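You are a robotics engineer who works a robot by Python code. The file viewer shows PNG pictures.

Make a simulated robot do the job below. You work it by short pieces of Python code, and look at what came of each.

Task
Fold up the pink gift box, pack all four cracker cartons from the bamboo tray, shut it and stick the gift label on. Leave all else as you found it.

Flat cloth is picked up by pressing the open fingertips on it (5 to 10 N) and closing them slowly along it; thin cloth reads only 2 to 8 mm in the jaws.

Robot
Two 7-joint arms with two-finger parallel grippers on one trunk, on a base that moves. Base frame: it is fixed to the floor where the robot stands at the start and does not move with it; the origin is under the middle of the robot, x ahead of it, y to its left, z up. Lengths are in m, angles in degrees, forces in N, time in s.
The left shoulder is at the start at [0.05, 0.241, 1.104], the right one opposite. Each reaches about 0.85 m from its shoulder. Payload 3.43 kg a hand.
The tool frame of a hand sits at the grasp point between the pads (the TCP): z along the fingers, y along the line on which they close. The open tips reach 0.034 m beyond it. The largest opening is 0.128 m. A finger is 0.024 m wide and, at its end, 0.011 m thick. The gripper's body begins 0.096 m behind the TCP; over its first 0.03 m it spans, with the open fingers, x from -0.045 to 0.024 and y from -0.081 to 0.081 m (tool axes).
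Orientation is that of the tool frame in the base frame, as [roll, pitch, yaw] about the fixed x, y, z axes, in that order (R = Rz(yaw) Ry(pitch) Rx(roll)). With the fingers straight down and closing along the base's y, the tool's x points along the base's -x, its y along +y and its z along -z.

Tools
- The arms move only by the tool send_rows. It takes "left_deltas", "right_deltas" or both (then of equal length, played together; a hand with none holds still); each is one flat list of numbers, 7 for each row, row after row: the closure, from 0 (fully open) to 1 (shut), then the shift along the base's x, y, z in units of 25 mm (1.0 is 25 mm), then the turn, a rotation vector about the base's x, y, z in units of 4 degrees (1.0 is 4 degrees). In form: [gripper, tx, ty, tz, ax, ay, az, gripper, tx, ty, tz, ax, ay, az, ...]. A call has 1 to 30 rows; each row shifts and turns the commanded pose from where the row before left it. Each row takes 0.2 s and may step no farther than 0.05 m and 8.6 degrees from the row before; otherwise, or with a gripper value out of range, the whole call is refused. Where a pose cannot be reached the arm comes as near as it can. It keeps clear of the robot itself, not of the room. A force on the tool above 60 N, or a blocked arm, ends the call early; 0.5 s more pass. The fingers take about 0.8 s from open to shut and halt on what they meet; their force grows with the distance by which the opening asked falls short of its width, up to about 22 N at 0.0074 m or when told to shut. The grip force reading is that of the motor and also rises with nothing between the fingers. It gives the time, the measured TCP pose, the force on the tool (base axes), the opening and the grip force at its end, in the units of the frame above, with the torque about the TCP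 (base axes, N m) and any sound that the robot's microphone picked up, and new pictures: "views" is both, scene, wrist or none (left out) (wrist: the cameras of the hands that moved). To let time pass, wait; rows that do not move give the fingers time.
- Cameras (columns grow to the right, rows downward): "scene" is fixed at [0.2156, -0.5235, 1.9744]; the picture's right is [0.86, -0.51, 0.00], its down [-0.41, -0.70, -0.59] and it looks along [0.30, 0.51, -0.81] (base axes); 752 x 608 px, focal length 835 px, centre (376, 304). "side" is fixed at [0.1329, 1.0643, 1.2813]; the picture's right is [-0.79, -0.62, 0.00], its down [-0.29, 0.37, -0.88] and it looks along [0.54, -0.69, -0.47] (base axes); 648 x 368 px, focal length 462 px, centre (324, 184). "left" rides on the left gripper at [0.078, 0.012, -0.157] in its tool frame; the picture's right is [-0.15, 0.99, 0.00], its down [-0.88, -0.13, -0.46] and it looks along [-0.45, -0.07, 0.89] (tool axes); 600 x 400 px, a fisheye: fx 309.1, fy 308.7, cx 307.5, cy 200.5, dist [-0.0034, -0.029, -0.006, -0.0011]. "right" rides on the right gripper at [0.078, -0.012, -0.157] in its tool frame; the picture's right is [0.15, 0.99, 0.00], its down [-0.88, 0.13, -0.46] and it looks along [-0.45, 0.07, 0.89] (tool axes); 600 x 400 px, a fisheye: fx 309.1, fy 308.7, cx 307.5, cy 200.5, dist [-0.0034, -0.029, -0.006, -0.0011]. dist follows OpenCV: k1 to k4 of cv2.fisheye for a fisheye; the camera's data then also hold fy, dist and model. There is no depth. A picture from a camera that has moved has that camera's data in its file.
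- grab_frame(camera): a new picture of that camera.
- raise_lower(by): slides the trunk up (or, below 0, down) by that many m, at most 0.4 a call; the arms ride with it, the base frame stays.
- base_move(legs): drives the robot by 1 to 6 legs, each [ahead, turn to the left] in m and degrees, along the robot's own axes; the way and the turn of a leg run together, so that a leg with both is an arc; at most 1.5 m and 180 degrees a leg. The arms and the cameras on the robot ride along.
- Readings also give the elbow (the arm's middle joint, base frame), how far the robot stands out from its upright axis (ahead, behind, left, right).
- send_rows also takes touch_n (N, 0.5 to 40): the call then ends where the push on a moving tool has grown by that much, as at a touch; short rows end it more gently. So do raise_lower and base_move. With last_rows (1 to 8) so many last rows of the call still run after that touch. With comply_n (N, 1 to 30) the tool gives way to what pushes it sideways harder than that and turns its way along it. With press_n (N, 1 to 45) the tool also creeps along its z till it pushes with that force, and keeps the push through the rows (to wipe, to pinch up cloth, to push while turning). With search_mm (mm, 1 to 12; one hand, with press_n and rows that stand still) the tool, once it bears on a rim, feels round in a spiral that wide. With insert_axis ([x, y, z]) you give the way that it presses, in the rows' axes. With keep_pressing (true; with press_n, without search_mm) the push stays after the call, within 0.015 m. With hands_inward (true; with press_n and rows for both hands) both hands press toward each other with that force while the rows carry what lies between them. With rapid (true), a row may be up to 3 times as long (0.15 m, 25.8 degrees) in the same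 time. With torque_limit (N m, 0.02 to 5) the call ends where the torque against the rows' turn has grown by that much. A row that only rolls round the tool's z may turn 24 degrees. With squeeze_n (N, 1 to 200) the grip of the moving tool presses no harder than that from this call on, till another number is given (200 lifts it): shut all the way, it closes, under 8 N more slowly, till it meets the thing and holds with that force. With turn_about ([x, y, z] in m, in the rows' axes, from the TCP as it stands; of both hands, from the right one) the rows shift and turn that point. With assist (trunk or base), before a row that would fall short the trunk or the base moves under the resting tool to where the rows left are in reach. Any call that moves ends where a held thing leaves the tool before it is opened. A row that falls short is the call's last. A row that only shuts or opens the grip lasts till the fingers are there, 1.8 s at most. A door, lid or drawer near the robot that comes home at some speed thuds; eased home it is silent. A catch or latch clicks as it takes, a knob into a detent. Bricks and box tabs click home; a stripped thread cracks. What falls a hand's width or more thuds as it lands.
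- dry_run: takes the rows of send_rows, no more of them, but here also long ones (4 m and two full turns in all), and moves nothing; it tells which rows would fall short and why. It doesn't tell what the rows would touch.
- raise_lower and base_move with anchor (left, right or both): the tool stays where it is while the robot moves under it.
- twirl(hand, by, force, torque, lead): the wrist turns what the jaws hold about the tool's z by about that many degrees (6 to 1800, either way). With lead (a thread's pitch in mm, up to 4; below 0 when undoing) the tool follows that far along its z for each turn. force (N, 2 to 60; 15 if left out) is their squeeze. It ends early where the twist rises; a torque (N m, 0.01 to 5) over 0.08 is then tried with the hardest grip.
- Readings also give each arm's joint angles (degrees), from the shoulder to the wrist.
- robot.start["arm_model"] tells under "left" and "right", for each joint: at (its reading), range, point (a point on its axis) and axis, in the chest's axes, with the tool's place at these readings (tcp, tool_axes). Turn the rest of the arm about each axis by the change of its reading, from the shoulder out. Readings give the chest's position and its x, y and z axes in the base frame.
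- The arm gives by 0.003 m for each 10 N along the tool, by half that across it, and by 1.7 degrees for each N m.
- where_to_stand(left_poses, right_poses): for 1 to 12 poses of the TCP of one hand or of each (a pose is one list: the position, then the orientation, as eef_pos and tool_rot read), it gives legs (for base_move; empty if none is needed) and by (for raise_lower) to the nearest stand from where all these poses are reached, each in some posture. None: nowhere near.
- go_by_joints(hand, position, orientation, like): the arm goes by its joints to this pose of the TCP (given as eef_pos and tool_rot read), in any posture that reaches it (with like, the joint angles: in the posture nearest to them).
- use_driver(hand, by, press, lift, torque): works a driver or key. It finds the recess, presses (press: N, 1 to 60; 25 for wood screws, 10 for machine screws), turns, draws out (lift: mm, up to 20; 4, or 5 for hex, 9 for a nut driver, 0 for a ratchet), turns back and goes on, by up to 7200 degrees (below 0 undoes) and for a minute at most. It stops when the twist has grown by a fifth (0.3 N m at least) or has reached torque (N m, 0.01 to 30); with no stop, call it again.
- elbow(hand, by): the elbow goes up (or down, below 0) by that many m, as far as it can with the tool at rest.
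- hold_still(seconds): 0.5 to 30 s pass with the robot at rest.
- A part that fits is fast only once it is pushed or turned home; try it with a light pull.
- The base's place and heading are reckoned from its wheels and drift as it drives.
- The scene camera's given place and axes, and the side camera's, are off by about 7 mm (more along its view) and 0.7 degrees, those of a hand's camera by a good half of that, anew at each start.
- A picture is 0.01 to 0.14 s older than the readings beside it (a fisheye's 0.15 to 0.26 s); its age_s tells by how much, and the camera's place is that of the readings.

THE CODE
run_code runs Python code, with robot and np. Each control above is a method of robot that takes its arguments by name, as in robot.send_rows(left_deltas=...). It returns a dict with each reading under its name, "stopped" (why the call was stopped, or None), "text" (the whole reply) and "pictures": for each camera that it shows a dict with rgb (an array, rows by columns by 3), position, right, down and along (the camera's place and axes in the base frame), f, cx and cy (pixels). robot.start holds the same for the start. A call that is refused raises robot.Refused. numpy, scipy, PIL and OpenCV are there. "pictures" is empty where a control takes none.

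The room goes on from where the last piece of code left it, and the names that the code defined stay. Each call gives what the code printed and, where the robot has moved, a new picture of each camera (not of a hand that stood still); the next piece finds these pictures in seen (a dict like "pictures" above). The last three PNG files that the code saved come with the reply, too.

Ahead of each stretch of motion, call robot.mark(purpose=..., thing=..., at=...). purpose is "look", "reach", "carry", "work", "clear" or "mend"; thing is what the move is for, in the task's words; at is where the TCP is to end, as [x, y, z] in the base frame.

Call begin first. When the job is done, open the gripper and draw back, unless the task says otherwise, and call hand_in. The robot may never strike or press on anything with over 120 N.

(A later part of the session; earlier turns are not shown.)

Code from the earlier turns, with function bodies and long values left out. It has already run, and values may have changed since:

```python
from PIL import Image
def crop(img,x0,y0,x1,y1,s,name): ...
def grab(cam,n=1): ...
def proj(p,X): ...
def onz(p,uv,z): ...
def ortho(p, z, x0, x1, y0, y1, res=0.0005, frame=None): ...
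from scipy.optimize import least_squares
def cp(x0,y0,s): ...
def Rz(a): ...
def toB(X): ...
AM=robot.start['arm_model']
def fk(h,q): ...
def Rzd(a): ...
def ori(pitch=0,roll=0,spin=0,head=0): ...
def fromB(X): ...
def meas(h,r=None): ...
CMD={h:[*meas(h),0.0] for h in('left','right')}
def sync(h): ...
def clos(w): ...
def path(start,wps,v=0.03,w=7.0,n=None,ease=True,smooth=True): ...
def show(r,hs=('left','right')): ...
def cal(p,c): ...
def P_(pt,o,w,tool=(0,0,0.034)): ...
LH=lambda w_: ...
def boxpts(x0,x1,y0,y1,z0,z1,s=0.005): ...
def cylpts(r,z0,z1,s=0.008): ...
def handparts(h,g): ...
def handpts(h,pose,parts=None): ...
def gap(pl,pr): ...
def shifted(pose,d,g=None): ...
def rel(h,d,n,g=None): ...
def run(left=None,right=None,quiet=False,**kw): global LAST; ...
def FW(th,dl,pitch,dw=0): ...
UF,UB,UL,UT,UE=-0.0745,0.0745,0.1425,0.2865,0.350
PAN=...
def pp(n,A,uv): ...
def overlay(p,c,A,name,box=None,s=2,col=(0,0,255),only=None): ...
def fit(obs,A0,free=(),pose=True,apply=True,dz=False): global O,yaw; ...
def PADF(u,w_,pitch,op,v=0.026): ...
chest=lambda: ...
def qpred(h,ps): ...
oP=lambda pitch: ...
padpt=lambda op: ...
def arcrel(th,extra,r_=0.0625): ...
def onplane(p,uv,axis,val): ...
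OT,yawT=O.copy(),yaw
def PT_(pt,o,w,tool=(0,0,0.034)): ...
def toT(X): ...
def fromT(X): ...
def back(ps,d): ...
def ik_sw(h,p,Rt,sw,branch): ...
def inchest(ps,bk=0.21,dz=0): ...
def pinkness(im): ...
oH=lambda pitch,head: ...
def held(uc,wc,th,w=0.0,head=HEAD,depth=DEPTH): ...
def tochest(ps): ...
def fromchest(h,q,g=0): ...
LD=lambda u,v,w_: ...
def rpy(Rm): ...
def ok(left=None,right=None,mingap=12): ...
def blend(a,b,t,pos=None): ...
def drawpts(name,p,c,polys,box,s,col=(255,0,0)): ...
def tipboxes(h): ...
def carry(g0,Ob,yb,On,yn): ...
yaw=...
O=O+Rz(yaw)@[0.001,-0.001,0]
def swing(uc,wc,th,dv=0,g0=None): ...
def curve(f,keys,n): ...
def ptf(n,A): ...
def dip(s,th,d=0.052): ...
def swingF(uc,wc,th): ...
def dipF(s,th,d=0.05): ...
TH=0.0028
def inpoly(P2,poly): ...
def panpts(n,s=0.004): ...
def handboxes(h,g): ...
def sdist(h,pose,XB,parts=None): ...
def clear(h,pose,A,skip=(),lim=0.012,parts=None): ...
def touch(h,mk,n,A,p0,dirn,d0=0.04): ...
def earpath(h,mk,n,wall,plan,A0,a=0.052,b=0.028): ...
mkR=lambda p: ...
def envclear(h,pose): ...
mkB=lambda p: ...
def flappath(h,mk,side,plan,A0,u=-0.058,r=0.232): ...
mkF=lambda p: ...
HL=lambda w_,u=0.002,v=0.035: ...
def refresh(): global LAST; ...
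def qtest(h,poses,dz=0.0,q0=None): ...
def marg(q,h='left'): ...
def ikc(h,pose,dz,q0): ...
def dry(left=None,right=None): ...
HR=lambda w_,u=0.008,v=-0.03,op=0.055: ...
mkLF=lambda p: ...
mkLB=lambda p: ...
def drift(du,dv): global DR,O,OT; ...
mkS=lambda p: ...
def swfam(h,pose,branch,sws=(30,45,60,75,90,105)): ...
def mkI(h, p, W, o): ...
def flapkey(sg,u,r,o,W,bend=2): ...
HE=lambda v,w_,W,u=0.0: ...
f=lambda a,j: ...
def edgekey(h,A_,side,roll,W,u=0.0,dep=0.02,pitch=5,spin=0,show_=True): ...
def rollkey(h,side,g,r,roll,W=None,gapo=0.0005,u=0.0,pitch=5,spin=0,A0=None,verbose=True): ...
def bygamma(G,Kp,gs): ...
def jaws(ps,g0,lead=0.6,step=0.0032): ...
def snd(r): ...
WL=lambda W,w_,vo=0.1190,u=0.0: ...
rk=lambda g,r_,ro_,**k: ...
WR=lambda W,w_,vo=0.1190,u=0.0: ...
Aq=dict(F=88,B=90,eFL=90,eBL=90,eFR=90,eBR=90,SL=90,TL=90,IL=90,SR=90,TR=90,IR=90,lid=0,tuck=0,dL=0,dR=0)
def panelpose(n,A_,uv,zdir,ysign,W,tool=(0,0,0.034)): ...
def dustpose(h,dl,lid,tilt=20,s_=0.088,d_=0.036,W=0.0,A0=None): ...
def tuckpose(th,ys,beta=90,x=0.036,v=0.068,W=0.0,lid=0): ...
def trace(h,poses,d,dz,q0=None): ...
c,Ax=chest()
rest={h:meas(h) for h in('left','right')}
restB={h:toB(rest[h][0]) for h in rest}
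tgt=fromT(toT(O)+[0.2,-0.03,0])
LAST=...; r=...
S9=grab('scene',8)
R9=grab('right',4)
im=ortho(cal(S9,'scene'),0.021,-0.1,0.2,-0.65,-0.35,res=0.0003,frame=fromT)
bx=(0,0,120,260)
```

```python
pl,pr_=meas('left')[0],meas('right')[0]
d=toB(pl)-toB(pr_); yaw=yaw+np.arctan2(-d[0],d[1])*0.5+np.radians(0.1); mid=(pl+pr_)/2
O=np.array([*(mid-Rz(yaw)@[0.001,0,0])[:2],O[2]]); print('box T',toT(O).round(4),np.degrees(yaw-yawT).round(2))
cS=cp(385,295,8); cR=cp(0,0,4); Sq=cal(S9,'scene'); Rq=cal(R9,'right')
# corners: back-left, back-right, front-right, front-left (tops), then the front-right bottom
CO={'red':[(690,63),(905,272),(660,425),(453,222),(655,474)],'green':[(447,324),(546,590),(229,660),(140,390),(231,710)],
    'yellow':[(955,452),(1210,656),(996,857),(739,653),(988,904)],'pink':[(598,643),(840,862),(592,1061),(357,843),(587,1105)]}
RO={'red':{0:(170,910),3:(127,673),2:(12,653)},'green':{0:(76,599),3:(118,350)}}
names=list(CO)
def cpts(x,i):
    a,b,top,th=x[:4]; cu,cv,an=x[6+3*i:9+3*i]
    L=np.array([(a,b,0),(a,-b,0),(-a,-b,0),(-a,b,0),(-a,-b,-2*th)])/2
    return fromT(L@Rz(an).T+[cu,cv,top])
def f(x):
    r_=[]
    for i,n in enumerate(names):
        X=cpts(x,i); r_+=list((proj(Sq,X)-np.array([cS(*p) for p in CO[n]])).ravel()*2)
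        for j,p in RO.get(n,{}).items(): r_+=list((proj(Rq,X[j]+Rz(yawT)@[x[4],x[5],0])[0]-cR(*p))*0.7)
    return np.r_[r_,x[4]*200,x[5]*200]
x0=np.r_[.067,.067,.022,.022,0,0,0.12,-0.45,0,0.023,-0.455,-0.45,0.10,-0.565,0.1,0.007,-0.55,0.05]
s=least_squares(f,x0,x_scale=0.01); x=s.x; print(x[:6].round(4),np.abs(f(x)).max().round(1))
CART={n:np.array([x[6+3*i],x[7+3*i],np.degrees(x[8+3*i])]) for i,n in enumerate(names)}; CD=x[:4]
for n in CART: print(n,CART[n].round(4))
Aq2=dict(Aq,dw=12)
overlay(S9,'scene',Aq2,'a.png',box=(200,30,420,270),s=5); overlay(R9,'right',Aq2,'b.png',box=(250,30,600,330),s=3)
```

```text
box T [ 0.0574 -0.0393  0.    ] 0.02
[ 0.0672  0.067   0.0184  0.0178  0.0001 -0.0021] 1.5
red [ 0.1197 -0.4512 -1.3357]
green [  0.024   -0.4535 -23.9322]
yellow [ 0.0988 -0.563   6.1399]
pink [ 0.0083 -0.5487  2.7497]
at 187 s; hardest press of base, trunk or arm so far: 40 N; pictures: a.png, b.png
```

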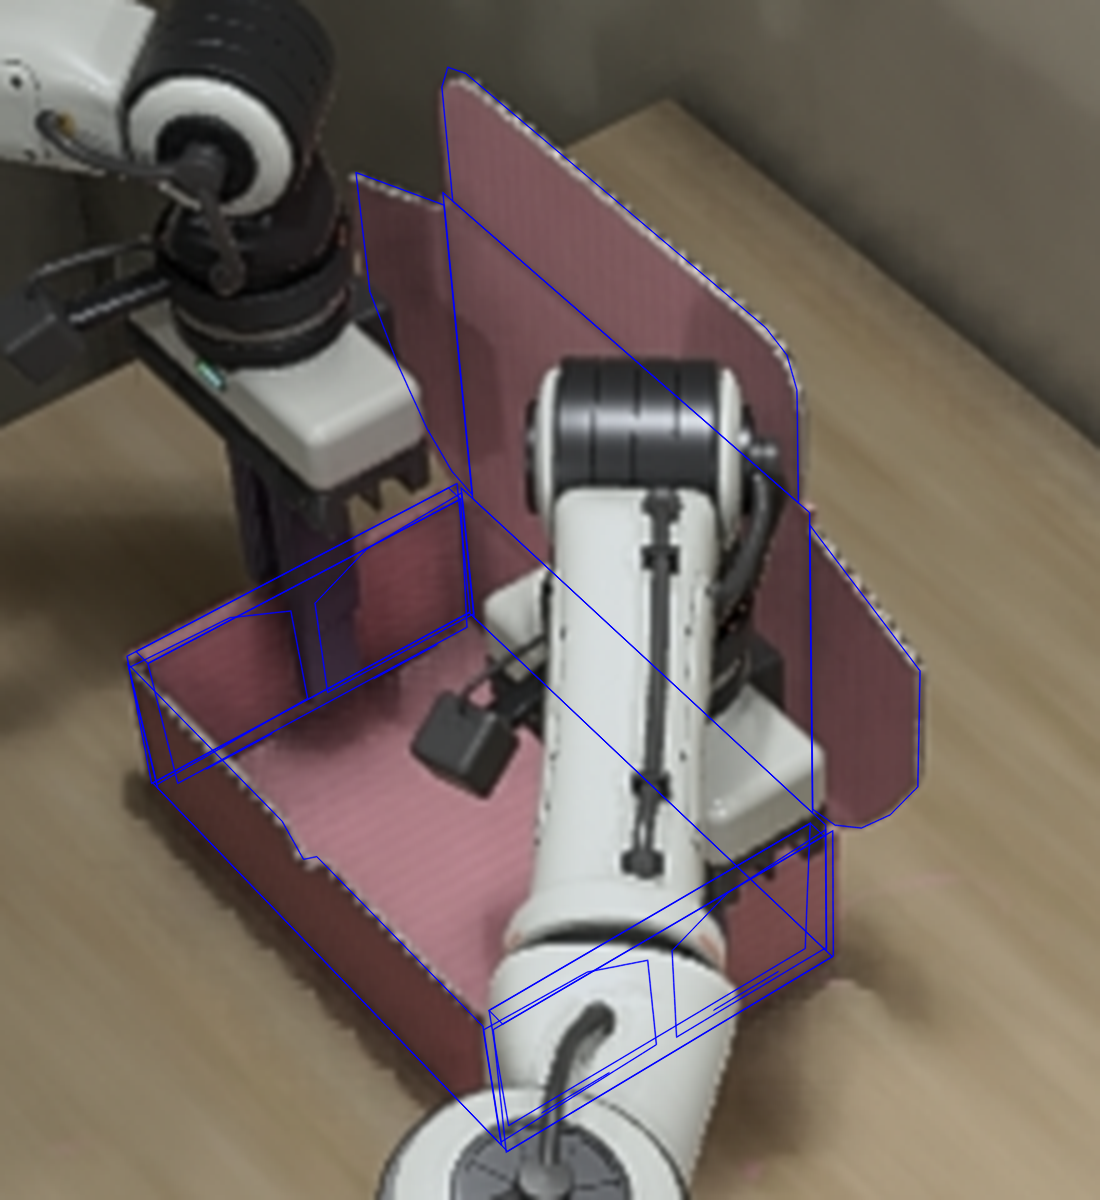

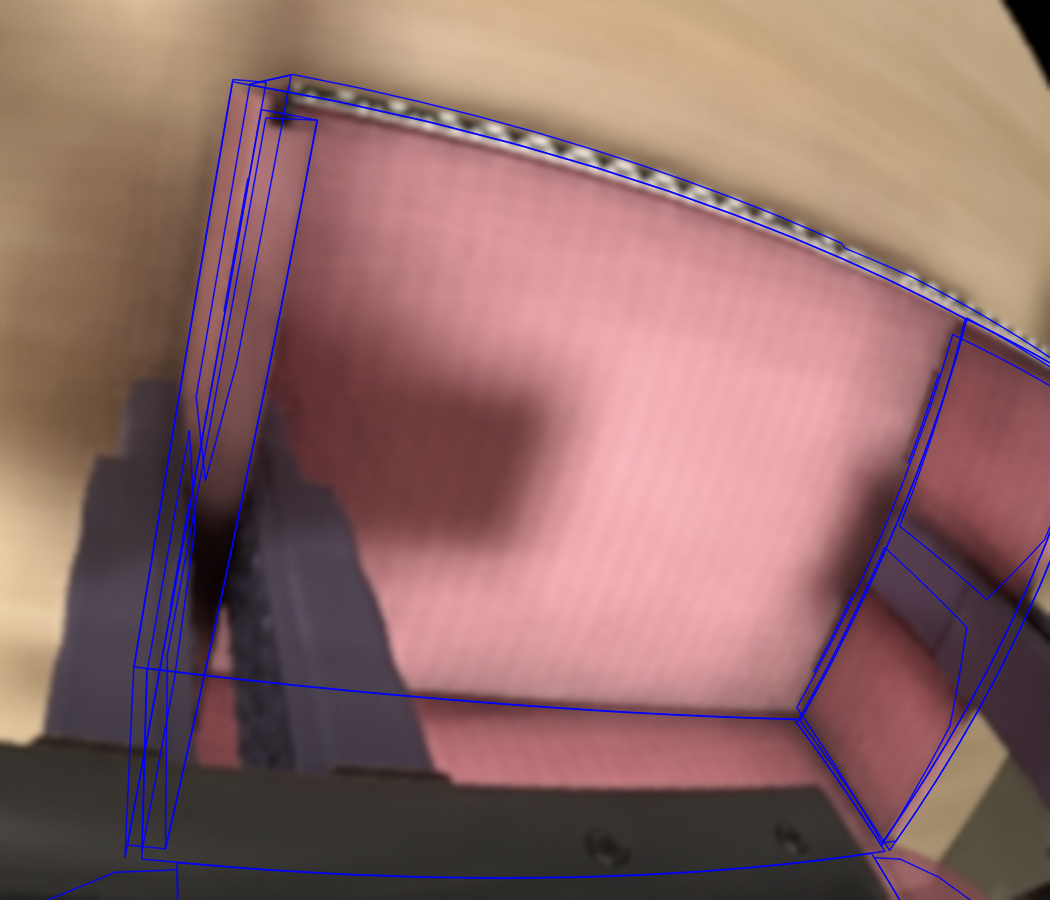

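```python
Ohold=O.copy(); O=fromB((-0.02,-0.03,0)); print(toT(O).round(3))
for ys in(1,-1):
    print('tuck ys',ys,'camera',(Rz(yaw).T@tuckpose(0,ys)[1][:,0]).round(2))
    for beta in(90,65):
        print(' beta',beta); trace('left',[P_((0,0.2,0.2),ori(0,-45,45*ys),0),tuckpose(0,ys,beta,v=0.13),tuckpose(0,ys,beta),tuckpose(65,ys,beta),tuckpose(130,ys,beta)],0,0)
for h in('left','right'):
    print(h); trace(h,[dustpose(h,dl,l) for dl,l in((0,0),(45,0),(95,0),(95,25),(93,48))],0,0)
Onew=O.copy(); O=Ohold
```

```text
[ 0.037 -0.069  0.   ]
tuck ys 1 camera [ 0. -0.  1.]
 beta 90
    [97, 50, -84, 73, -48, 84, -111] err 0.0 marg 31 elbow [-0.28  0.48  0.33]
    [81, 34, -81, 41, -8, 84, -92] err 0.0 marg 31 elbow [-0.22  0.41  0.26]
    [79, 31, -76, 48, -13, 74, -90] err 0.0 marg 41 elbow [-0.22  0.4   0.25]
    [55, 25, -28, 62, -55, 80, -137] err 0.0 marg 35 elbow [-0.25  0.38  0.15]
    [42, 8, 3, 86, -90, 92, -171] err 93.4 marg 1 elbow [-0.27  0.3   0.08]
 beta 65
    [97, 50, -84, 73, -48, 84, -111] err 0.0 marg 31 elbow [-0.28  0.48  0.33]
    [96, 33, -90, 44, -25, 83, -80] err 0.0 marg 32 elbow [-0.22  0.41  0.33]
    [94, 29, -85, 49, -30, 76, -74] err 0.0 marg 39 elbow [-0.21  0.39  0.32]
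    [64, 51, -59, 97, -54, 35, -118] err 0.0 marg 47 elbow [-0.3   0.49  0.22]
    [83, 44, -113, 82, -130, -54, -92] err 0.0 marg 34 elbow [-0.26  0.46  0.26]
tuck ys -1 camera [-0.  0. -1.]
 beta 90
    [62, 30, -15, 87, -90, 113, -171] err 59.1 marg 1 elbow [-0.24  0.41  0.19]
    [98, 30, -129, 41, -147, -87, -107] err 0.0 marg 17 elbow [-0.21  0.4   0.32]
    [99, 27, -128, 48, -146, -78, -109] err 0.0 marg 18 elbow [-0.21  0.38  0.33]
    [92, 37, -110, 62, -163, -68, -171] err 0.0 marg 1 elbow [-0.23  0.43  0.3 ]
    [96, 6, -118, 3, -163, -99, -171] err 277.7 marg 1 elbow [-0.18  0.27  0.32]
 beta 65
    [62, 30, -15, 87, -90, 113, -171] err 59.1 marg 1 elbow [-0.24  0.41  0.19]
    [113, 26, -141, 44, -160, -82, -97] err 0.0 marg 4 elbow [-0.22  0.38  0.4 ]
    [115, 21, -140, 49, -158, -75, -96] err 0.0 marg 6 elbow [-0.22  0.36  0.41]
    [108, 52, -118, 97, -162, -26, -171] err 0.0 marg 1 elbow [-0.29  0.49  0.35]
    [140, 33, -134, 117, -163, 14, -171] err 294.7 marg 1 elbow [-0.31  0.41  0.5 ]
left
    [104, 20, -96, 47, -62, 88, -63] err 0.0 marg 27 elbow [-0.2   0.35  0.37]
    [106, 32, -94, 81, -79, 76, 3] err 0.0 marg 39 elbow [-0.23  0.41  0.37]
    [113, 21, -102, 85, -87, 81, 68] err 0.0 marg 34 elbow [-0.21  0.35  0.41]
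    [116, 26, -112, 119, -121, 75, 105] err 0.0 marg 25 elbow [-0.23  0.38  0.42]
    [112, 14, -132, 131, -156, 91, 138] err 0.0 marg 8 elbow [-0.2   0.32  0.4 ]
right
    [98, 26, -82, 50, 106, -94, -62] err 0.0 marg 21 elbow [-0.2  -0.34  0.34]
    [105, 38, -93, 83, 101, -78, 2] err 0.0 marg 37 elbow [-0.23 -0.4   0.37]
    [113, 27, -102, 89, 92, -81, 67] err 0.0 marg 34 elbow [-0.22 -0.35  0.41]
    [106, 36, -103, 123, 54, -82, 98] err 0.0 marg 21 elbow [-0.23 -0.39  0.37]
    [95, 32, -118, 135, 11, -96, 118] err 0.0 marg 9 elbow [-0.21 -0.37  0.31]
at 187 s; hardest press of base, trunk or arm so far: 40 N; pictures: none, as the robot has not moved
```

```python
def tuckpose(th,ys=-1,beta=90,x=0.036,v=0.068,W=0.0,lid=0):
    b=np.radians(beta); return panelpose('tuck',dict(Aq,tuck=th,lid=lid),(UT+x,-v),(-np.cos(b),np.sin(b)),ys,W)
O=Onew.copy()
print('camera',(Rz(yaw).T@tuckpose(0)[1][:,0]).round(2))
for beta in(90,80):
    print(' beta',beta); trace('right',[P_((0,-0.2,0.2),ori(0,45,-45),0),tuckpose(0,-1,beta,v=0.13),tuckpose(0,-1,beta),tuckpose(65,-1,beta),tuckpose(130,-1,beta)],0,0)
PITCH=10
def cgrasp(n,h_=0.0056,W=0.077,dv=0.0):
    u,v,an=CART[n]; return PT_(np.array([u,v,h_])+Rzd(an)@[0.001,dv,0],ori(PITCH,0,0,an),W)
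def place(u,v,w_=0.005,W=0.0): return P_((u+0.001,v,w_),ori(PITCH,0,0),W)
trace('right',[cgrasp(n) for n in CART]+[place(0.0365,0.046),place(-0.033,0.046)],0,0)
dO=(Onew-Ohold)@Rz(yaw)
dn={h:path(CMD[h],[shifted(CMD[h],(dO[0],dO[1],-0.006)),shifted(CMD[h],(dO[0],dO[1],-(toB(CMD[h][0])[2]-0.0477)-0.001))],v=0.012,n=5) for h in('left','right')}
for h in dn: print([toB(p[0]).round(4).tolist() for p in dn[h]])
def backoff(ps,d,W=None): return (ps[0]-ps[1][:,2]*d,ps[1],ps[2] if W is None else clos(W))
Lpre=backoff(dustpose('left',0,0),0.05,0.03)
l0=shifted(dn['left'][-1],(0,0,0.001),clos(0.03)); r0=shifted(dn['right'][-1],(0,0,0.001),clos(0.03))
Ll=[l0,l0]+path(l0,[shifted(l0,(0,0,0.07)),P_((0.0,0.135,0.16),ori(0,-8,35),0.03),P_((0.03,0.16,0.225),ori(0,-17,75),0.03),Lpre],v=0.03,w=7)
g1=cgrasp('green'); pre1=shifted(g1,(0,0,0.045))
Rr=[r0,r0]+path(r0,[shifted(r0,(0,0,0.07)),PT_((0.03,-0.27,0.11),ori(5,0,0,-8),0.06),PT_((0.026,-0.43,0.085),ori(10,0,0,-22),0.077),pre1],v=0.038,w=7)
for l in Ll: print('L',toB(l[0]+l[1]@[0,0,.034]).round(3),clear('left',l,Aq))
for l in Rr: print('R',toB(l[0]+l[1]@[0,0,.034]).round(3),clear('right',l,Aq),envclear('right',l))
Rr=jaws(Rr,1.0,lead=0)
ok(dn['left']+Ll,dn['right']+Rr+[Rr[-1]]*2)
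O=Ohold.copy()
```

```text
camera [0. 0. 1.]
 beta 90
    [83, 51, -61, 72, 120, -93, 72] err 0.0 marg 22 elbow [-0.27 -0.46  0.29]
    [66, 27, -26, 40, 126, -96, 102] err 0.0 marg 19 elbow [-0.22 -0.36  0.2 ]
    [62, 22, -22, 49, 121, -89, 106] err 0.0 marg 26 elbow [-0.22 -0.33  0.18]
    [52, 23, -15, 63, 117, -88, 46] err 0.0 marg 27 elbow [-0.24 -0.34  0.14]
    [50, 21, -13, 58, 115, -90, -24] err 0.0 marg 25 elbow [-0.25 -0.33  0.13]
 beta 80
    [83, 51, -61, 72, 120, -93, 72] err 0.0 marg 22 elbow [-0.27 -0.46  0.29]
    [72, 31, -36, 42, 126, -94, 104] err 0.0 marg 21 elbow [-0.22 -0.37  0.23]
    [68, 26, -32, 50, 120, -88, 110] err 0.0 marg 27 elbow [-0.21 -0.35  0.21]
    [45, 27, -13, 79, 111, -77, 56] err 0.0 marg 38 elbow [-0.27 -0.36  0.12]
    [39, 20, -7, 70, 114, -81, -23] err 0.0 marg 34 elbow [-0.28 -0.33  0.09]
    [82, 47, -81, 62, 81, -81, 17] err 0.0 marg 34 elbow [-0.26 -0.44  0.27]
    [87, 64, -91, 93, 80, -80, 54] err 0.0 marg 35 elbow [-0.33 -0.49  0.29]
    [85, 54, -87, 50, 90, -78, -9] err 0.0 marg 37 elbow [-0.28 -0.46  0.29]
    [84, 73, -87, 83, 87, -77, 8] err 0.0 marg 38 elbow [-0.37 -0.52  0.29]
    [90, 0, -96, 60, 84, -80, 62] err 0.0 marg 23 elbow [-0.17 -0.2   0.3 ]
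    [93, 6, -99, 81, 85, -79, 77] err 0.0 marg 29 elbow [-0.17 -0.24  0.31]
[[0.0188, 0.1389, 0.0593], [0.0129, 0.1301, 0.0576], [0.0061, 0.1198, 0.0555], [0.002, 0.1138, 0.051], [0.0015, 0.113, 0.0467]]
[[0.0178, -0.0871, 0.0581], [0.0121, -0.0956, 0.0564], [0.0054, -0.1056, 0.0544], [0.0011, -0.1121, 0.0506], [0.0005, -0.113, 0.0467]]
L [0.002 0.113 0.014] {'SL': (9, 'f+r'), 'TL': (10, 'f-r'), 'IL': (7, 'f-r')}
L [0.002 0.113 0.014] {'SL': (9, 'f+r'), 'TL': (10, 'f-r'), 'IL': (7, 'f-r')}
L [0.002 0.113 0.026] {'SL': (9, 'f+r'), 'TL': (10, 'f-r'), 'IL': (7, 'f-r')}
L [0.002 0.113 0.051] {'SL': (9, 'f+'), 'TL': (10, 'f-'), 'IL': (7, 'f-')}
L [0.002 0.114 0.078] {}
L [0.001 0.117 0.097] {}
L [0.001 0.121 0.112] {}
L [0.    0.126 0.127] {}
L [0.    0.13  0.142] {}
L [0.001 0.134 0.157] {}
L [0.004 0.138 0.169] {}
L [0.009 0.143 0.18 ] {}
L [0.014 0.147 0.191] {}
L [0.019 0.151 0.202] {}
L [0.024 0.155 0.213] {}
L [0.033 0.159 0.221] {}
L [0.05  0.159 0.216] {}
L [0.067 0.158 0.207] {}
L [0.076 0.158 0.203] {}
R [ 0.    -0.113  0.014] {'SR': (9, 'f-r'), 'TR': (10, 'f+r'), 'IR': (7, 'f+r')} {'table': 17}
R [ 0.    -0.113  0.014] {'SR': (9, 'f-r'), 'TR': (10, 'f+r'), 'IR': (7, 'f+r')} {'table': 17}
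R [ 0.    -0.113  0.028] {'SR': (9, 'f-r'), 'TR': (10, 'f+r'), 'IR': (7, 'f+r')} {}
R [ 0.    -0.113  0.057] {'SR': (9, 'f-'), 'TR': (10, 'f+'), 'IR': (7, 'f+')} {}
R [-0.001 -0.125  0.082] {} {}
R [-0.003 -0.154  0.096] {} {}
R [-0.006 -0.187  0.105] {} {}
R [-0.008 -0.221  0.106] {} {}
R [-0.009 -0.255  0.101] {} {}
R [-0.01  -0.29   0.096] {} {}
R [-0.011 -0.325  0.091] {} {}
R [-0.011 -0.356  0.081] {} {}
R [-0.012 -0.377  0.062] {} {}
R [-0.013 -0.385  0.051] {} {}
rows 24 min gap 94 | every row is in reach
at 187 s; hardest press of base, trunk or arm so far: 40 N; pictures: scene, side
```

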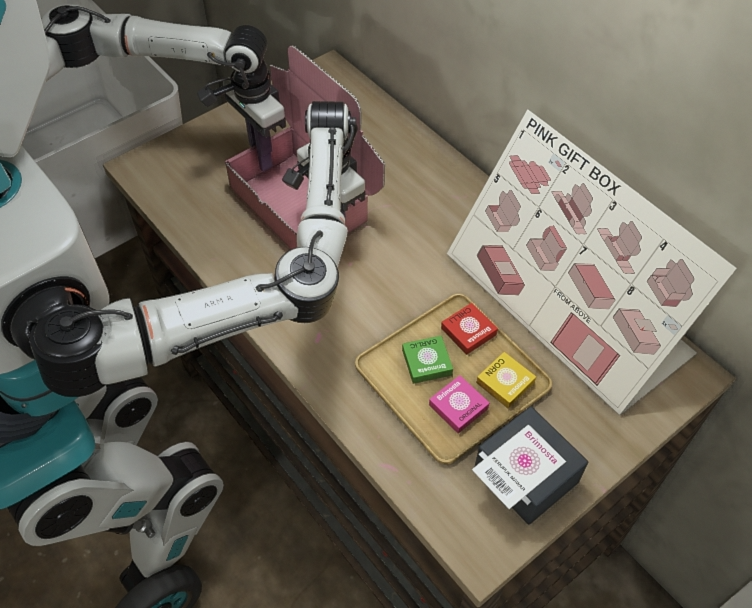

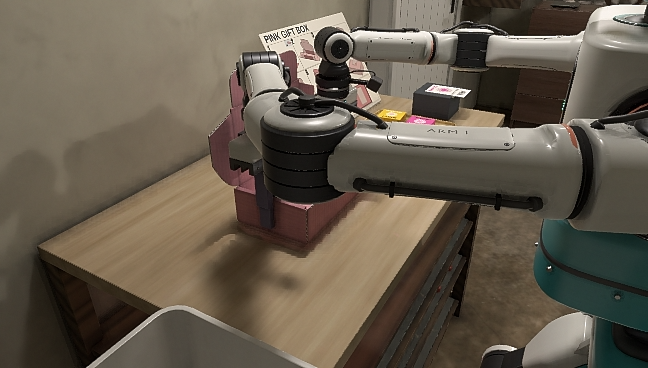

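```python
O=Onew.copy()
robot.mark(purpose='carry',thing='pink gift box',at=dn['right'][-1][0].tolist())
r=run(dn['left']+[dn['left'][-1]],dn['right']+[dn['right'][-1]])
Lb=grab('left',2); Rb=grab('right',2); held={h:meas(h) for h in('left','right')}
robot.mark(purpose='reach',thing='green cracker carton',at=g1[0].tolist())
r=run(Ll,Rr+[Rr[-1]]*2); print(snd(r),toT(r['left_elbow']).round(2),toT(r['right_elbow']).round(2))
S9=grab('scene',4); L9=grab('left',4); R9=grab('right',4)
def cartoon(n,c=None):
    u,v,an=CART[n] if c is None else c; L=np.array([(1,1,0),(1,-1,0),(-1,-1,0),(-1,1,0),(1,1,0)])*0.03355
    return fromT(L@Rzd(an).T+[u,v,CD[2]])
bx=(100,0,520,320); overlay(R9,'right',None,'a.png',box=bx,s=3); drawpts('a.png',R9,'right',[cartoon(n) for n in CART],np.array(bx),3,(0,0,255))
overlay(S9,'scene',Aq,'b.png',box=(200,30,420,290),s=4); overlay(L9,'left',Aq,'c.png',s=2)
```

```text
t 188.3 stopped: None {}
  left box [-0.0002  0.1124  0.0474] err mm [-1.7 -0.7  0.7] ang 0.1 F [0.3 0.7 2.6] T [-0.06  0.1   0.02] w 0.0094 ff 8.4 q [88, 20, -91, 75, -91, 88, -126]
  right box [ 0.0001 -0.1117  0.0488] err mm [-0.3  1.4  2.1] ang 0.2 F [-0.2 -0.1  1.7] T [-0.02  0.11  0.  ] w 0.0093 ff 8.5 q [80, 25, -78, 79, 80, -96, 52]
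t 193.4 stopped: None {}
  left box [0.0734 0.1701 0.2344] err mm [-2.5  0.4 -0.6] ang 0.3 F [-0.4 -0.7 -0.3] T [-0.   -0.02  0.01] w 0.0304 ff 0.0 q [102, 19, -80, 41, -74, 99, -63]
  right box [-0.0193 -0.3797  0.0846] err mm [-1.2  2.5  0.5] ang 0.4 F [ 0.4 -0.3  0.4] T [ 0.02 -0.    0.  ] w 0.0774 ff 0.1 q [80, 63, -73, 93, 78, -92, 53]
[] [-0.16  0.27  0.36] [-0.29 -0.57  0.28]
at 193 s; hardest press of base, trunk or arm so far: 40 N; pictures: scene, right, left, side, a.png, b.png, c.png
```

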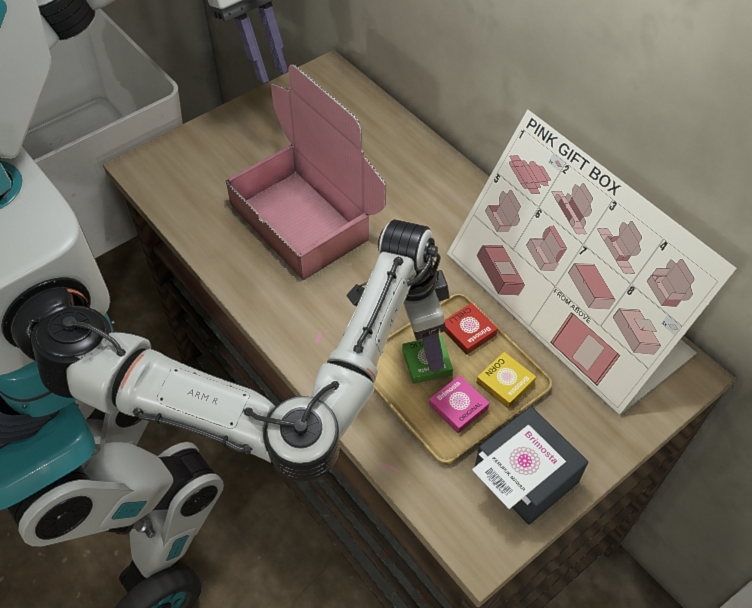

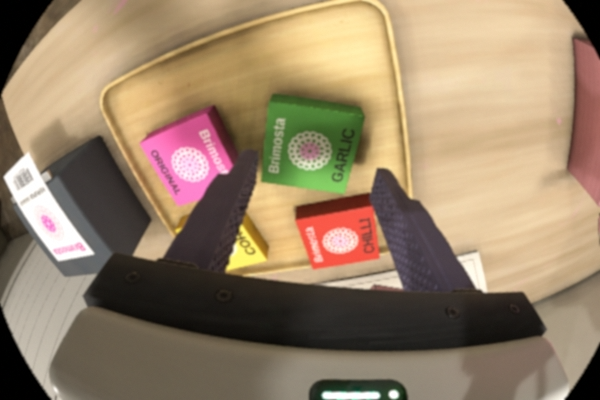

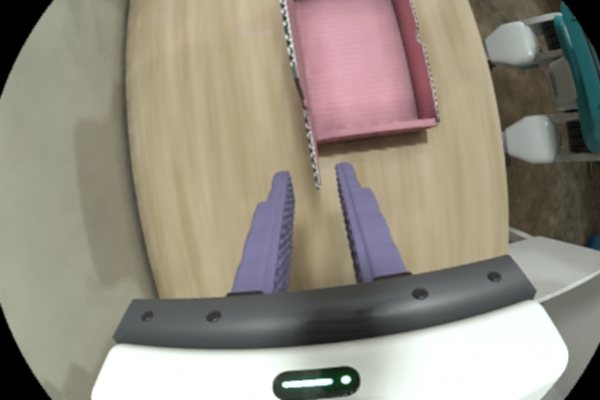

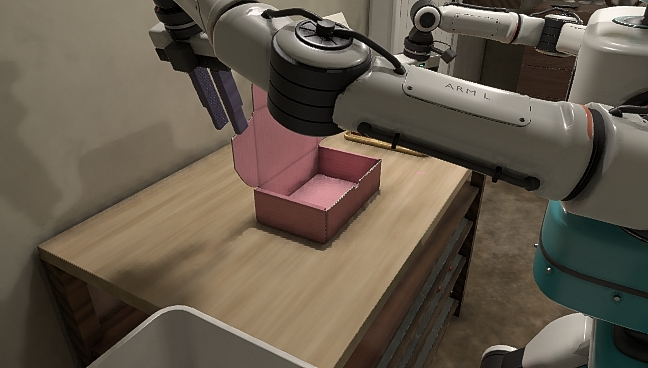

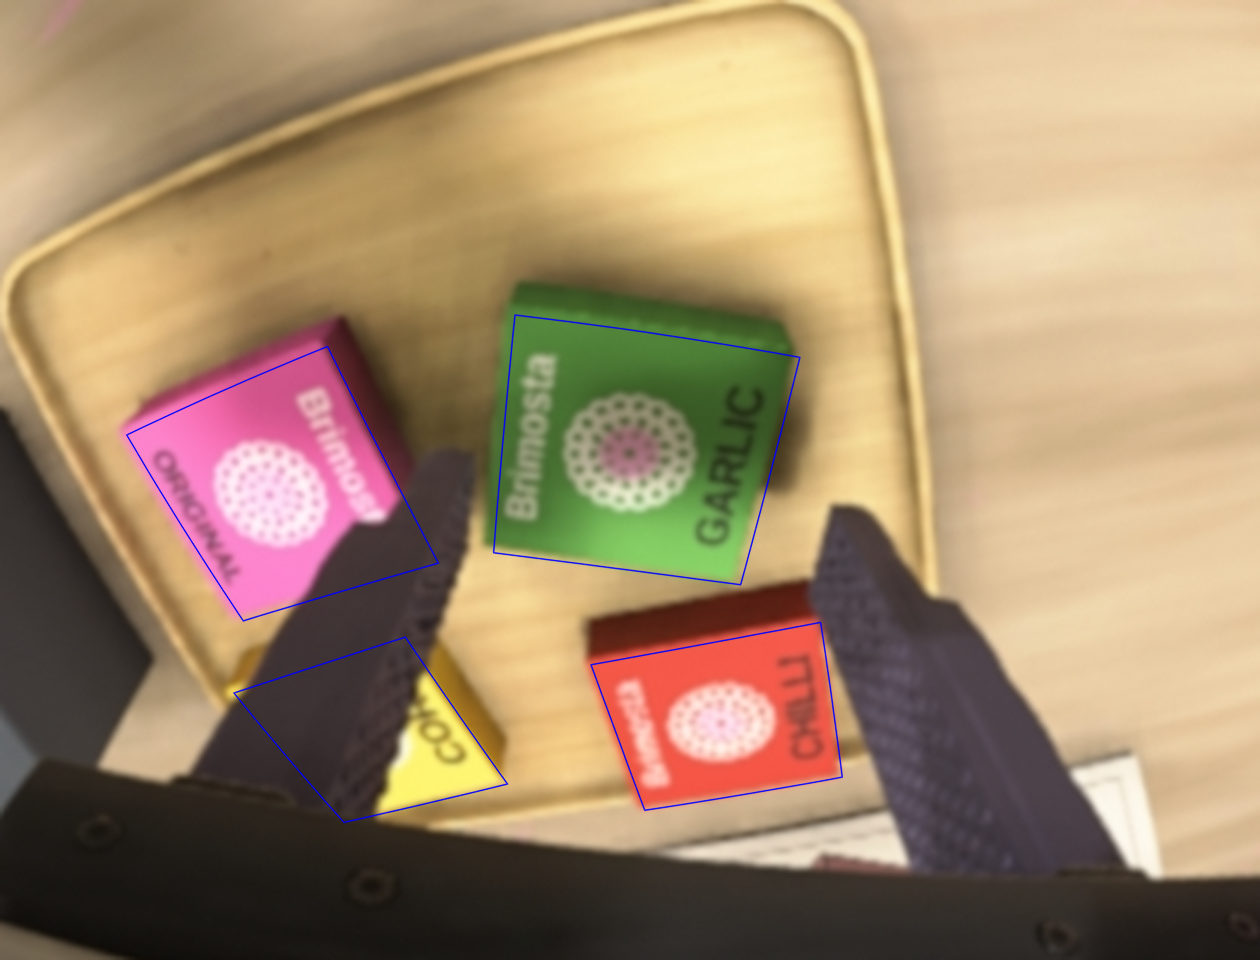

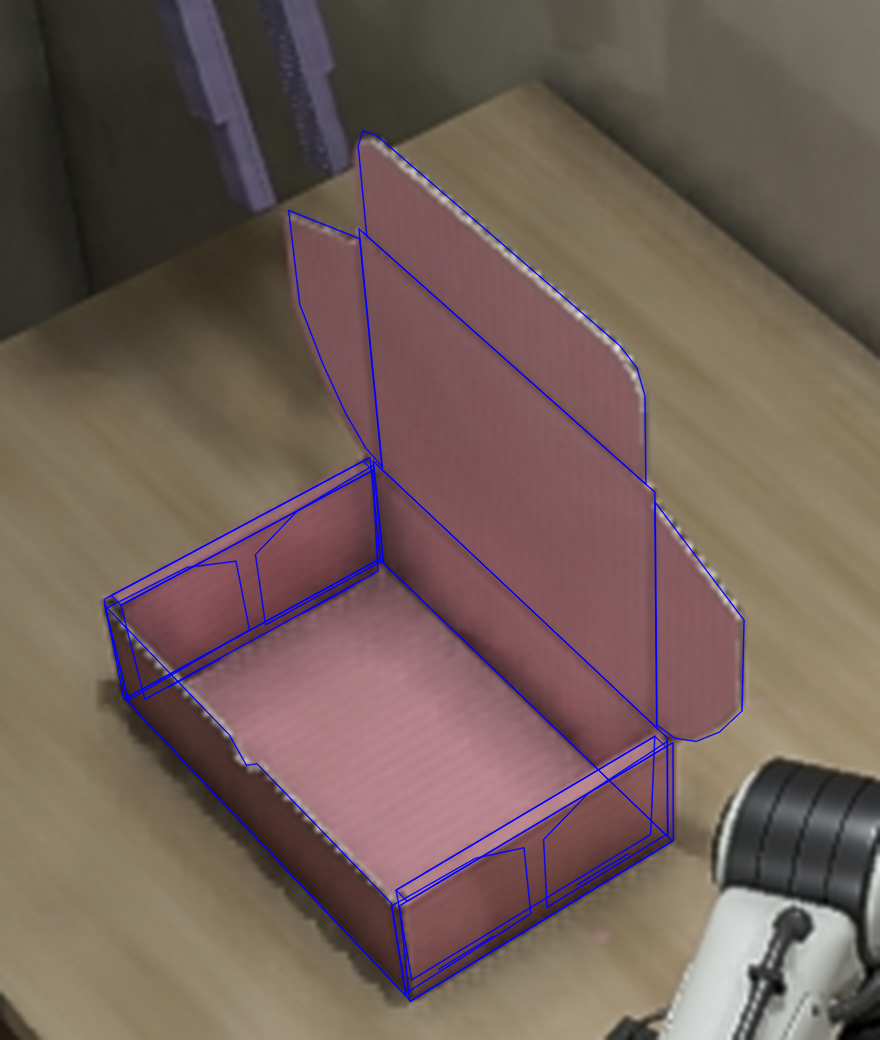

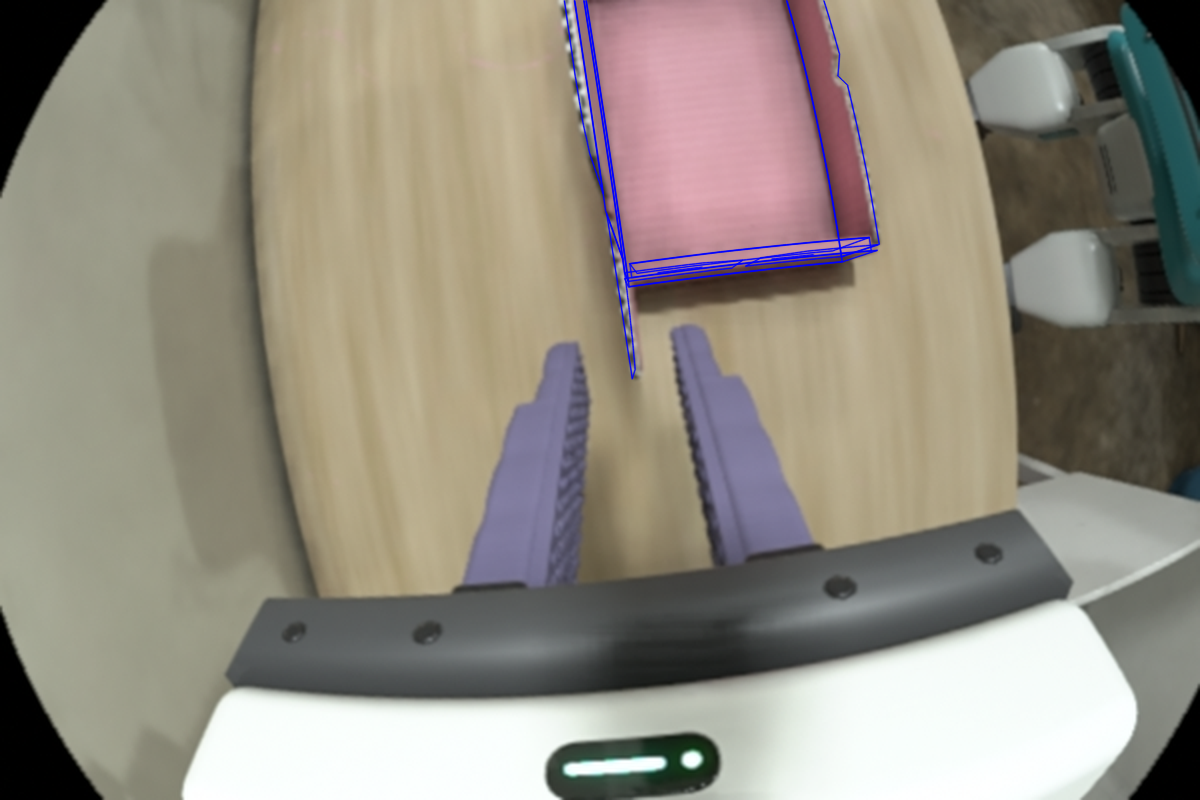

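```python
cR=cp(100,0,3); Rq=cal(R9,'right')
px={'green':{3:(793,354),0:(738,582),1:(487,541)},'red':{2:(589,661),1:(643,810),0:(839,776)},'pink':{2:(122,430),1:(240,618)}}
dd=[]
for n in px:
    X=toT(cartoon(n))
    for j,p in px[n].items():
        Y=toT(onz(Rq,cR(*p),fromT([0,0,CD[2]])[2])[0]); dd.append(Y-X[j])
dd=np.array(dd)[:,:2]; print((dd*1000).round(1)); off=dd.mean(0); print(off)
for n in CART: CART[n][:2]+=off
sync('right')
def carrypath(g,u,v,hov=0.03):
    up=shifted(g,(0,0,0.03),1.0); pb=toB(g[0]); pl=place(u,v)
    mid=P_((min(pb[0],0.05)*0.5,-0.25,0.105),ori(PITCH,0,0,0),0)
    w=[shifted(g,(0,0,0.02),1.0),(g[0]+Rz(yaw)@[0,0.03,0.065],g[1],1.0),mid,place(min(u,0.015),-0.13,0.108),place(min(u,0.022),v-0.025,0.10),place(u-0.006 if u>0 else u-0.001,v,0.065),place(u-0.006 if u>0 else u-0.001,v,hov+0.005)]
    return path((g[0],g[1],1.0),w,v=0.04)
def cartonclear(ps):
    """least distance of the held carton to the box panels"""
    C=ps[0]+ps[1]@[0,0,0.034]; Rc=ps[1]@ori(PITCH).T; C=C+Rc@[-0.001,0,0.004]; out={}
    for n in PAN:
        if n[0]=='e' or n=='base': continue
        X=(fromB(pp(n,Aq,panpts(n)))-C)@Rc; q=np.abs(X)-[.0336,.0336,.009]; d=(np.linalg.norm(np.maximum(q,0),axis=1)+np.minimum(q.max(1),0)).min()
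        if d<0.012: out[n]=round(d*1000)
    return out
g1=cgrasp('green'); dn1=path(CMD['right'],[g1],v=0.014,n=4); cl=[(g1[0],g1[1],1.0)]
cr=carrypath(g1,0.0365,0.046); cr=[(p,Rm,1.0) for p,Rm,g in cr]
for l in cr: print(toB(l[0]+l[1]@[0,0,.034]).round(3),clear('right',(l[0],l[1],clos(.067)),Aq),cartonclear(l))
ok(None,dn1+cl+cr)
```

```text
[[-1.1 -1.4]
 [-0.9 -0.4]
 [-3.8 -0.4]
 [-1.3 -0.1]
 [-0.  -0.5]
 [-0.6 -0.9]
 [-1.7 -0.6]
 [-1.  -0.5]]
[-0.0013 -0.0006]
[-0.014 -0.383  0.02 ] {} {}
[-0.014 -0.37   0.049] {} {}
[-0.013 -0.345  0.072] {} {}
[-0.012 -0.316  0.083] {} {}
[-0.011 -0.286  0.093] {} {}
[-0.009 -0.255  0.102] {} {}
[-0.003 -0.221  0.106] {} {}
[ 0.005 -0.183  0.107] {} {}
[ 0.012 -0.145  0.107] {} {}
[ 0.017 -0.107  0.107] {} {}
[ 0.019 -0.069  0.105] {} {}
[ 0.021 -0.03   0.103] {} {}
[0.023 0.007 0.098] {} {}
[0.028 0.035 0.079] {} {}
[0.031 0.046 0.05 ] {} {'B': 10, 'lid': 11}
[0.032 0.046 0.035] {'IL': (10, 'f+r')} {'B': 10}
rows 21 min gap 40 | every row is in reach
at 193 s; hardest press of base, trunk or arm so far: 40 N; pictures: scene, side
```

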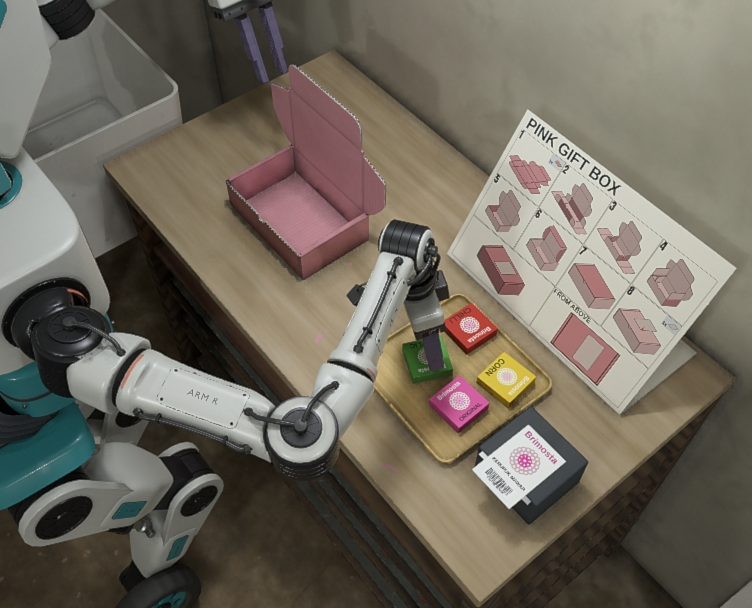

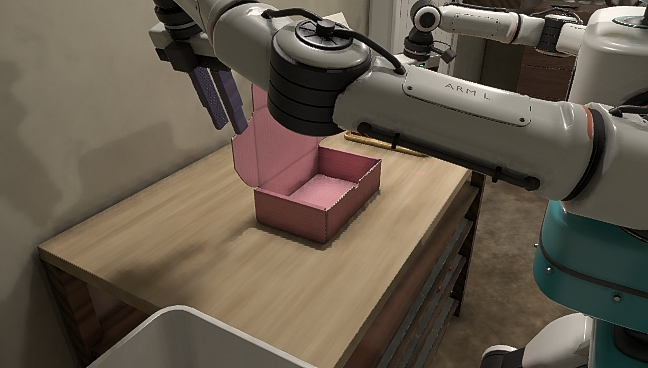

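```python
robot.mark(purpose='reach',thing='green cracker carton',at=g1[0].tolist())
r=run(None,dn1+cl+cl,squeeze_n=12); gm=meas('right')
if abs(r['right_grip_width']-0.066)<0.004 and not r['stopped']:
    robot.mark(purpose='carry',thing='green cracker carton',at=place(0.0365,0.046)[0].tolist())
    r=run(None,cr+[cr[-1]]*2); print(snd(r))
R9=grab('right',4); S9=grab('scene',3); L9=grab('left',3)
def heldpoly(d=(0,0,0),an=0):
    p,Rm=meas('right'); Rc=Rm@ori(PITCH).T; C=p+Rm@[0,0,0.034]+Rc@(np.array([-0.001,0,CD[2]-0.0056])+d)
    return C+(np.array([(1,1,0),(1,-1,0),(-1,-1,0),(-1,1,0),(1,1,0)])*0.03355)@Rzd(an).T@Rc.T
bx=(60,0,560,330); overlay(R9,'right',Aq,'a.png',box=bx,s=3,only=('base','F','B','IL','IR')); drawpts('a.png',R9,'right',[heldpoly()],np.array(bx),3,(255,255,0))
```

```text
t 195.9 stopped: None {}
  left box [0.0734 0.1702 0.2343] err mm [-2.5  0.5 -0.7] ang 0.3 F [ 0.3 -0.7 -0.4] T [ 0.02 -0.01 -0.02] w 0.0304 ff 0.0 q [102, 19, -80, 41, -74, 99, -63]
  right box [-0.0192 -0.3856  0.0402] err mm [ 0.2 -2.8  1.1] ang 0.5 F [ 0.4 -0.1 -1.1] T [ 0.04  0.01 -0.03] w 0.0671 ff 11.3 q [74, 63, -74, 93, 75, -86, 52]
t 197.7 stopped: stopped in row 7 (right hand): the held thing left the tool; the commanded pose is now the measured one {}
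  left box [0.074  0.1683 0.2347] err mm [0. 0. 0.] ang 0.0 F [ 0.3 -0.   0.2] T [ 0.01 -0.02  0.  ] w 0.0304 ff 0.1 q [102, 19, -80, 42, -74, 99, -63]
  right box [-0.0153 -0.271   0.1322] err mm [0. 0. 0.] ang 0.0 F [-0.2  0.6  0. ] T [ 0.04  0.   -0.02] w 0.037 ff 0.0 q [85, 52, -72, 97, 81, -98, 48]
[]
at 199 s; hardest press of base, trunk or arm so far: 40 N; pictures: scene, right, side, a.png
```

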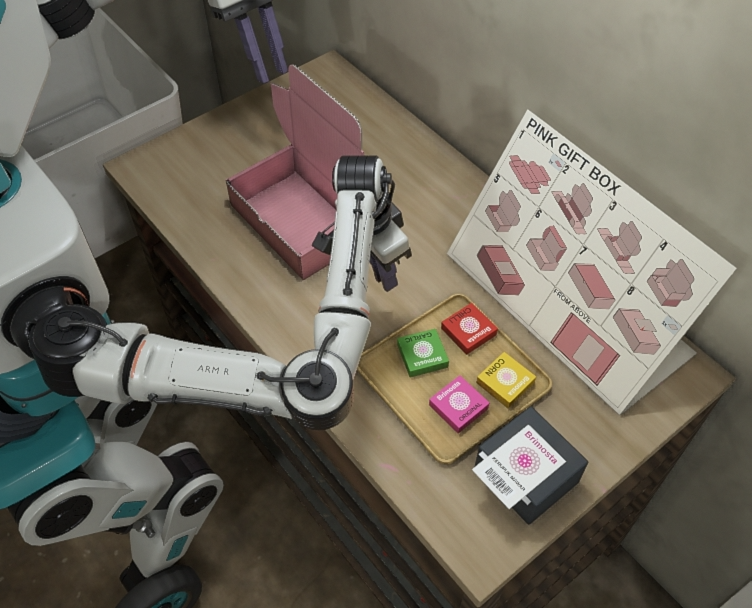

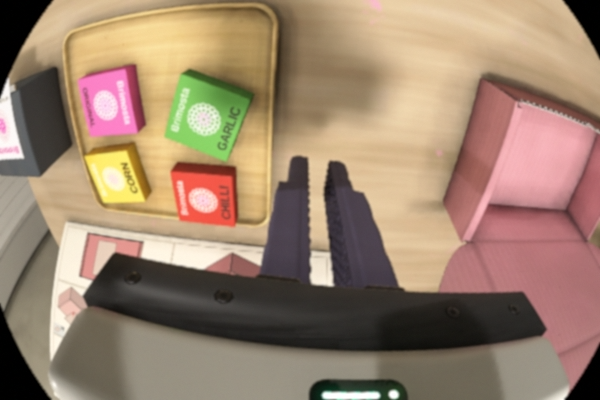

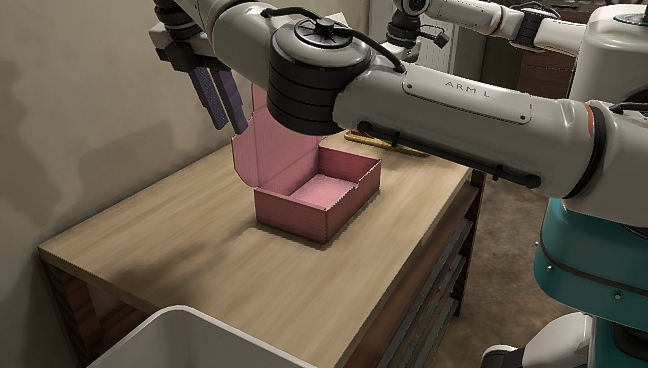

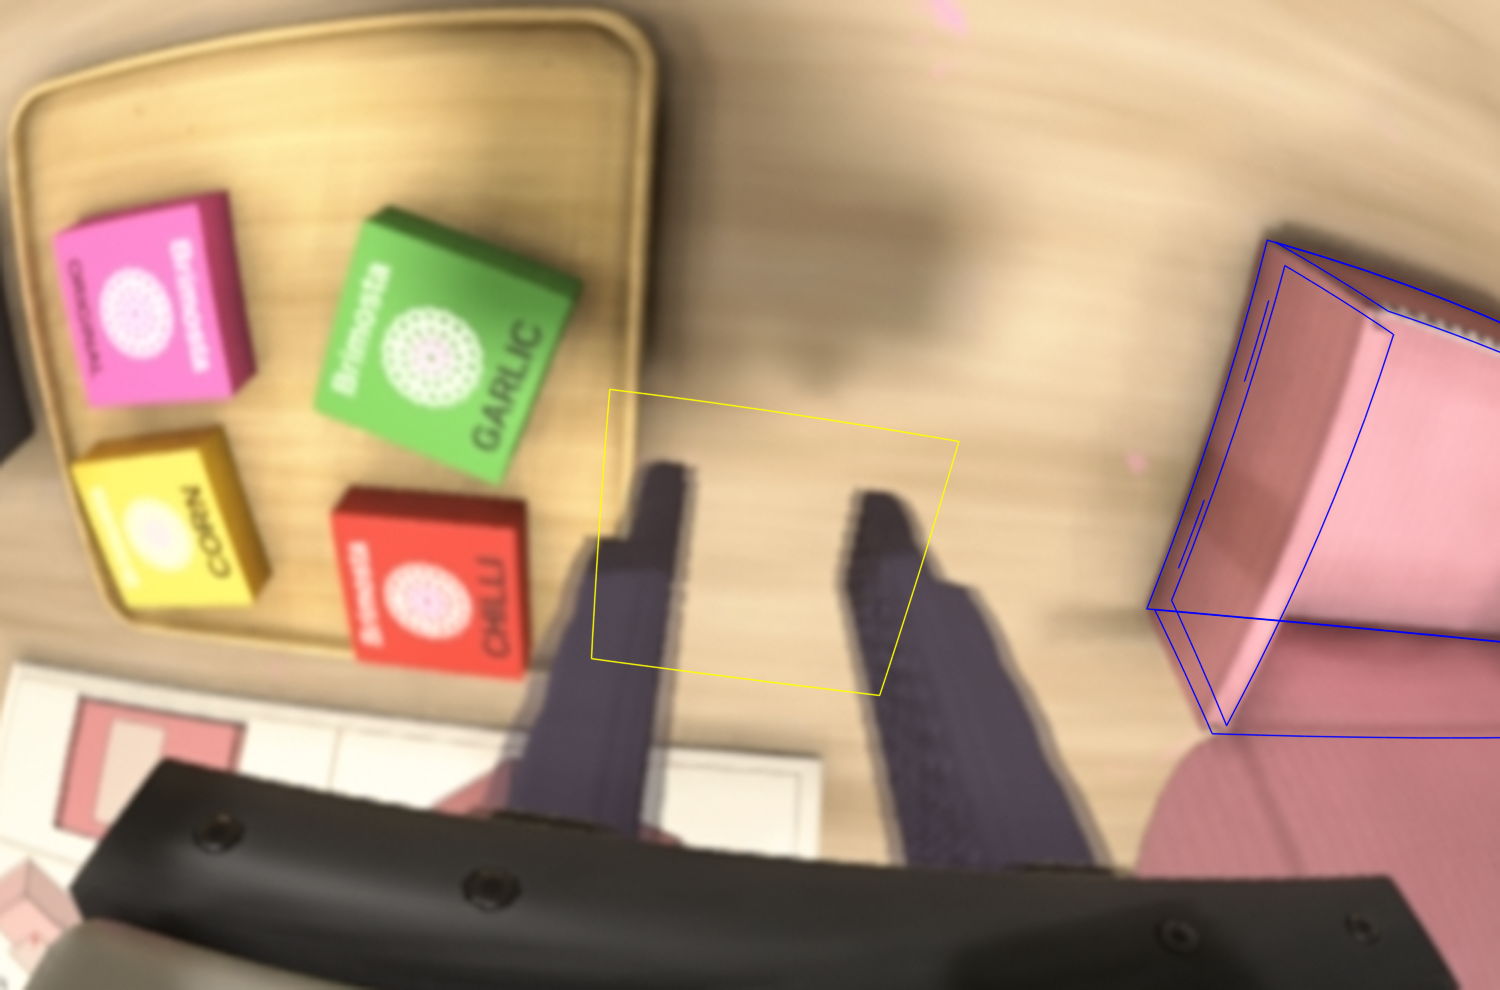

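```python
R10=grab('right',4); S10=grab('scene',6); Rq2=cal(R10,'right'); Sq=cal(S10,'scene')
bx=(60,50,280,240); overlay(R10,'right',None,'a.png',box=bx,s=6); drawpts('a.png',R10,'right',[cartoon(n) for n in CART],np.array(bx),6,(0,0,255))
bx=(385,295,545,440); overlay(S10,'scene',None,'b.png',box=bx,s=7); drawpts('b.png',S10,'scene',[cartoon(n) for n in CART],np.array(bx),7,(0,0,255))
crop(Rq['rgb'],120,80,420,280,5,'c.png')
r=robot.hold_still(seconds=0.5) if False else None
print(LAST['text'][-500:])
```

```text
0898]
right joints allow a turn about the tool's z of: [120.0, -220.0]
trunk travel left (down, up): [-0.276, 0.125]
robot x, y, heading: [0.1039, 0.3686, 9.0]
stands out: [0.678, 0.28, 0.388, 0.543]
chest position: [0.1055, 0.3664, 1.1059]
chest axes: [[0.9884, 0.1518, 0.0003], [-0.1518, 0.9884, 0.0007], [-0.0002, -0.0008, 1.0]]
hardest press of base, trunk or arm so far: 40 N
stops so far: 1
stopped in row 7 (right hand): the held thing left the tool; the commanded pose is now the measured one
at 199 s; hardest press of base, trunk or arm so far: 40 N; pictures: a.png, b.png, c.png
```

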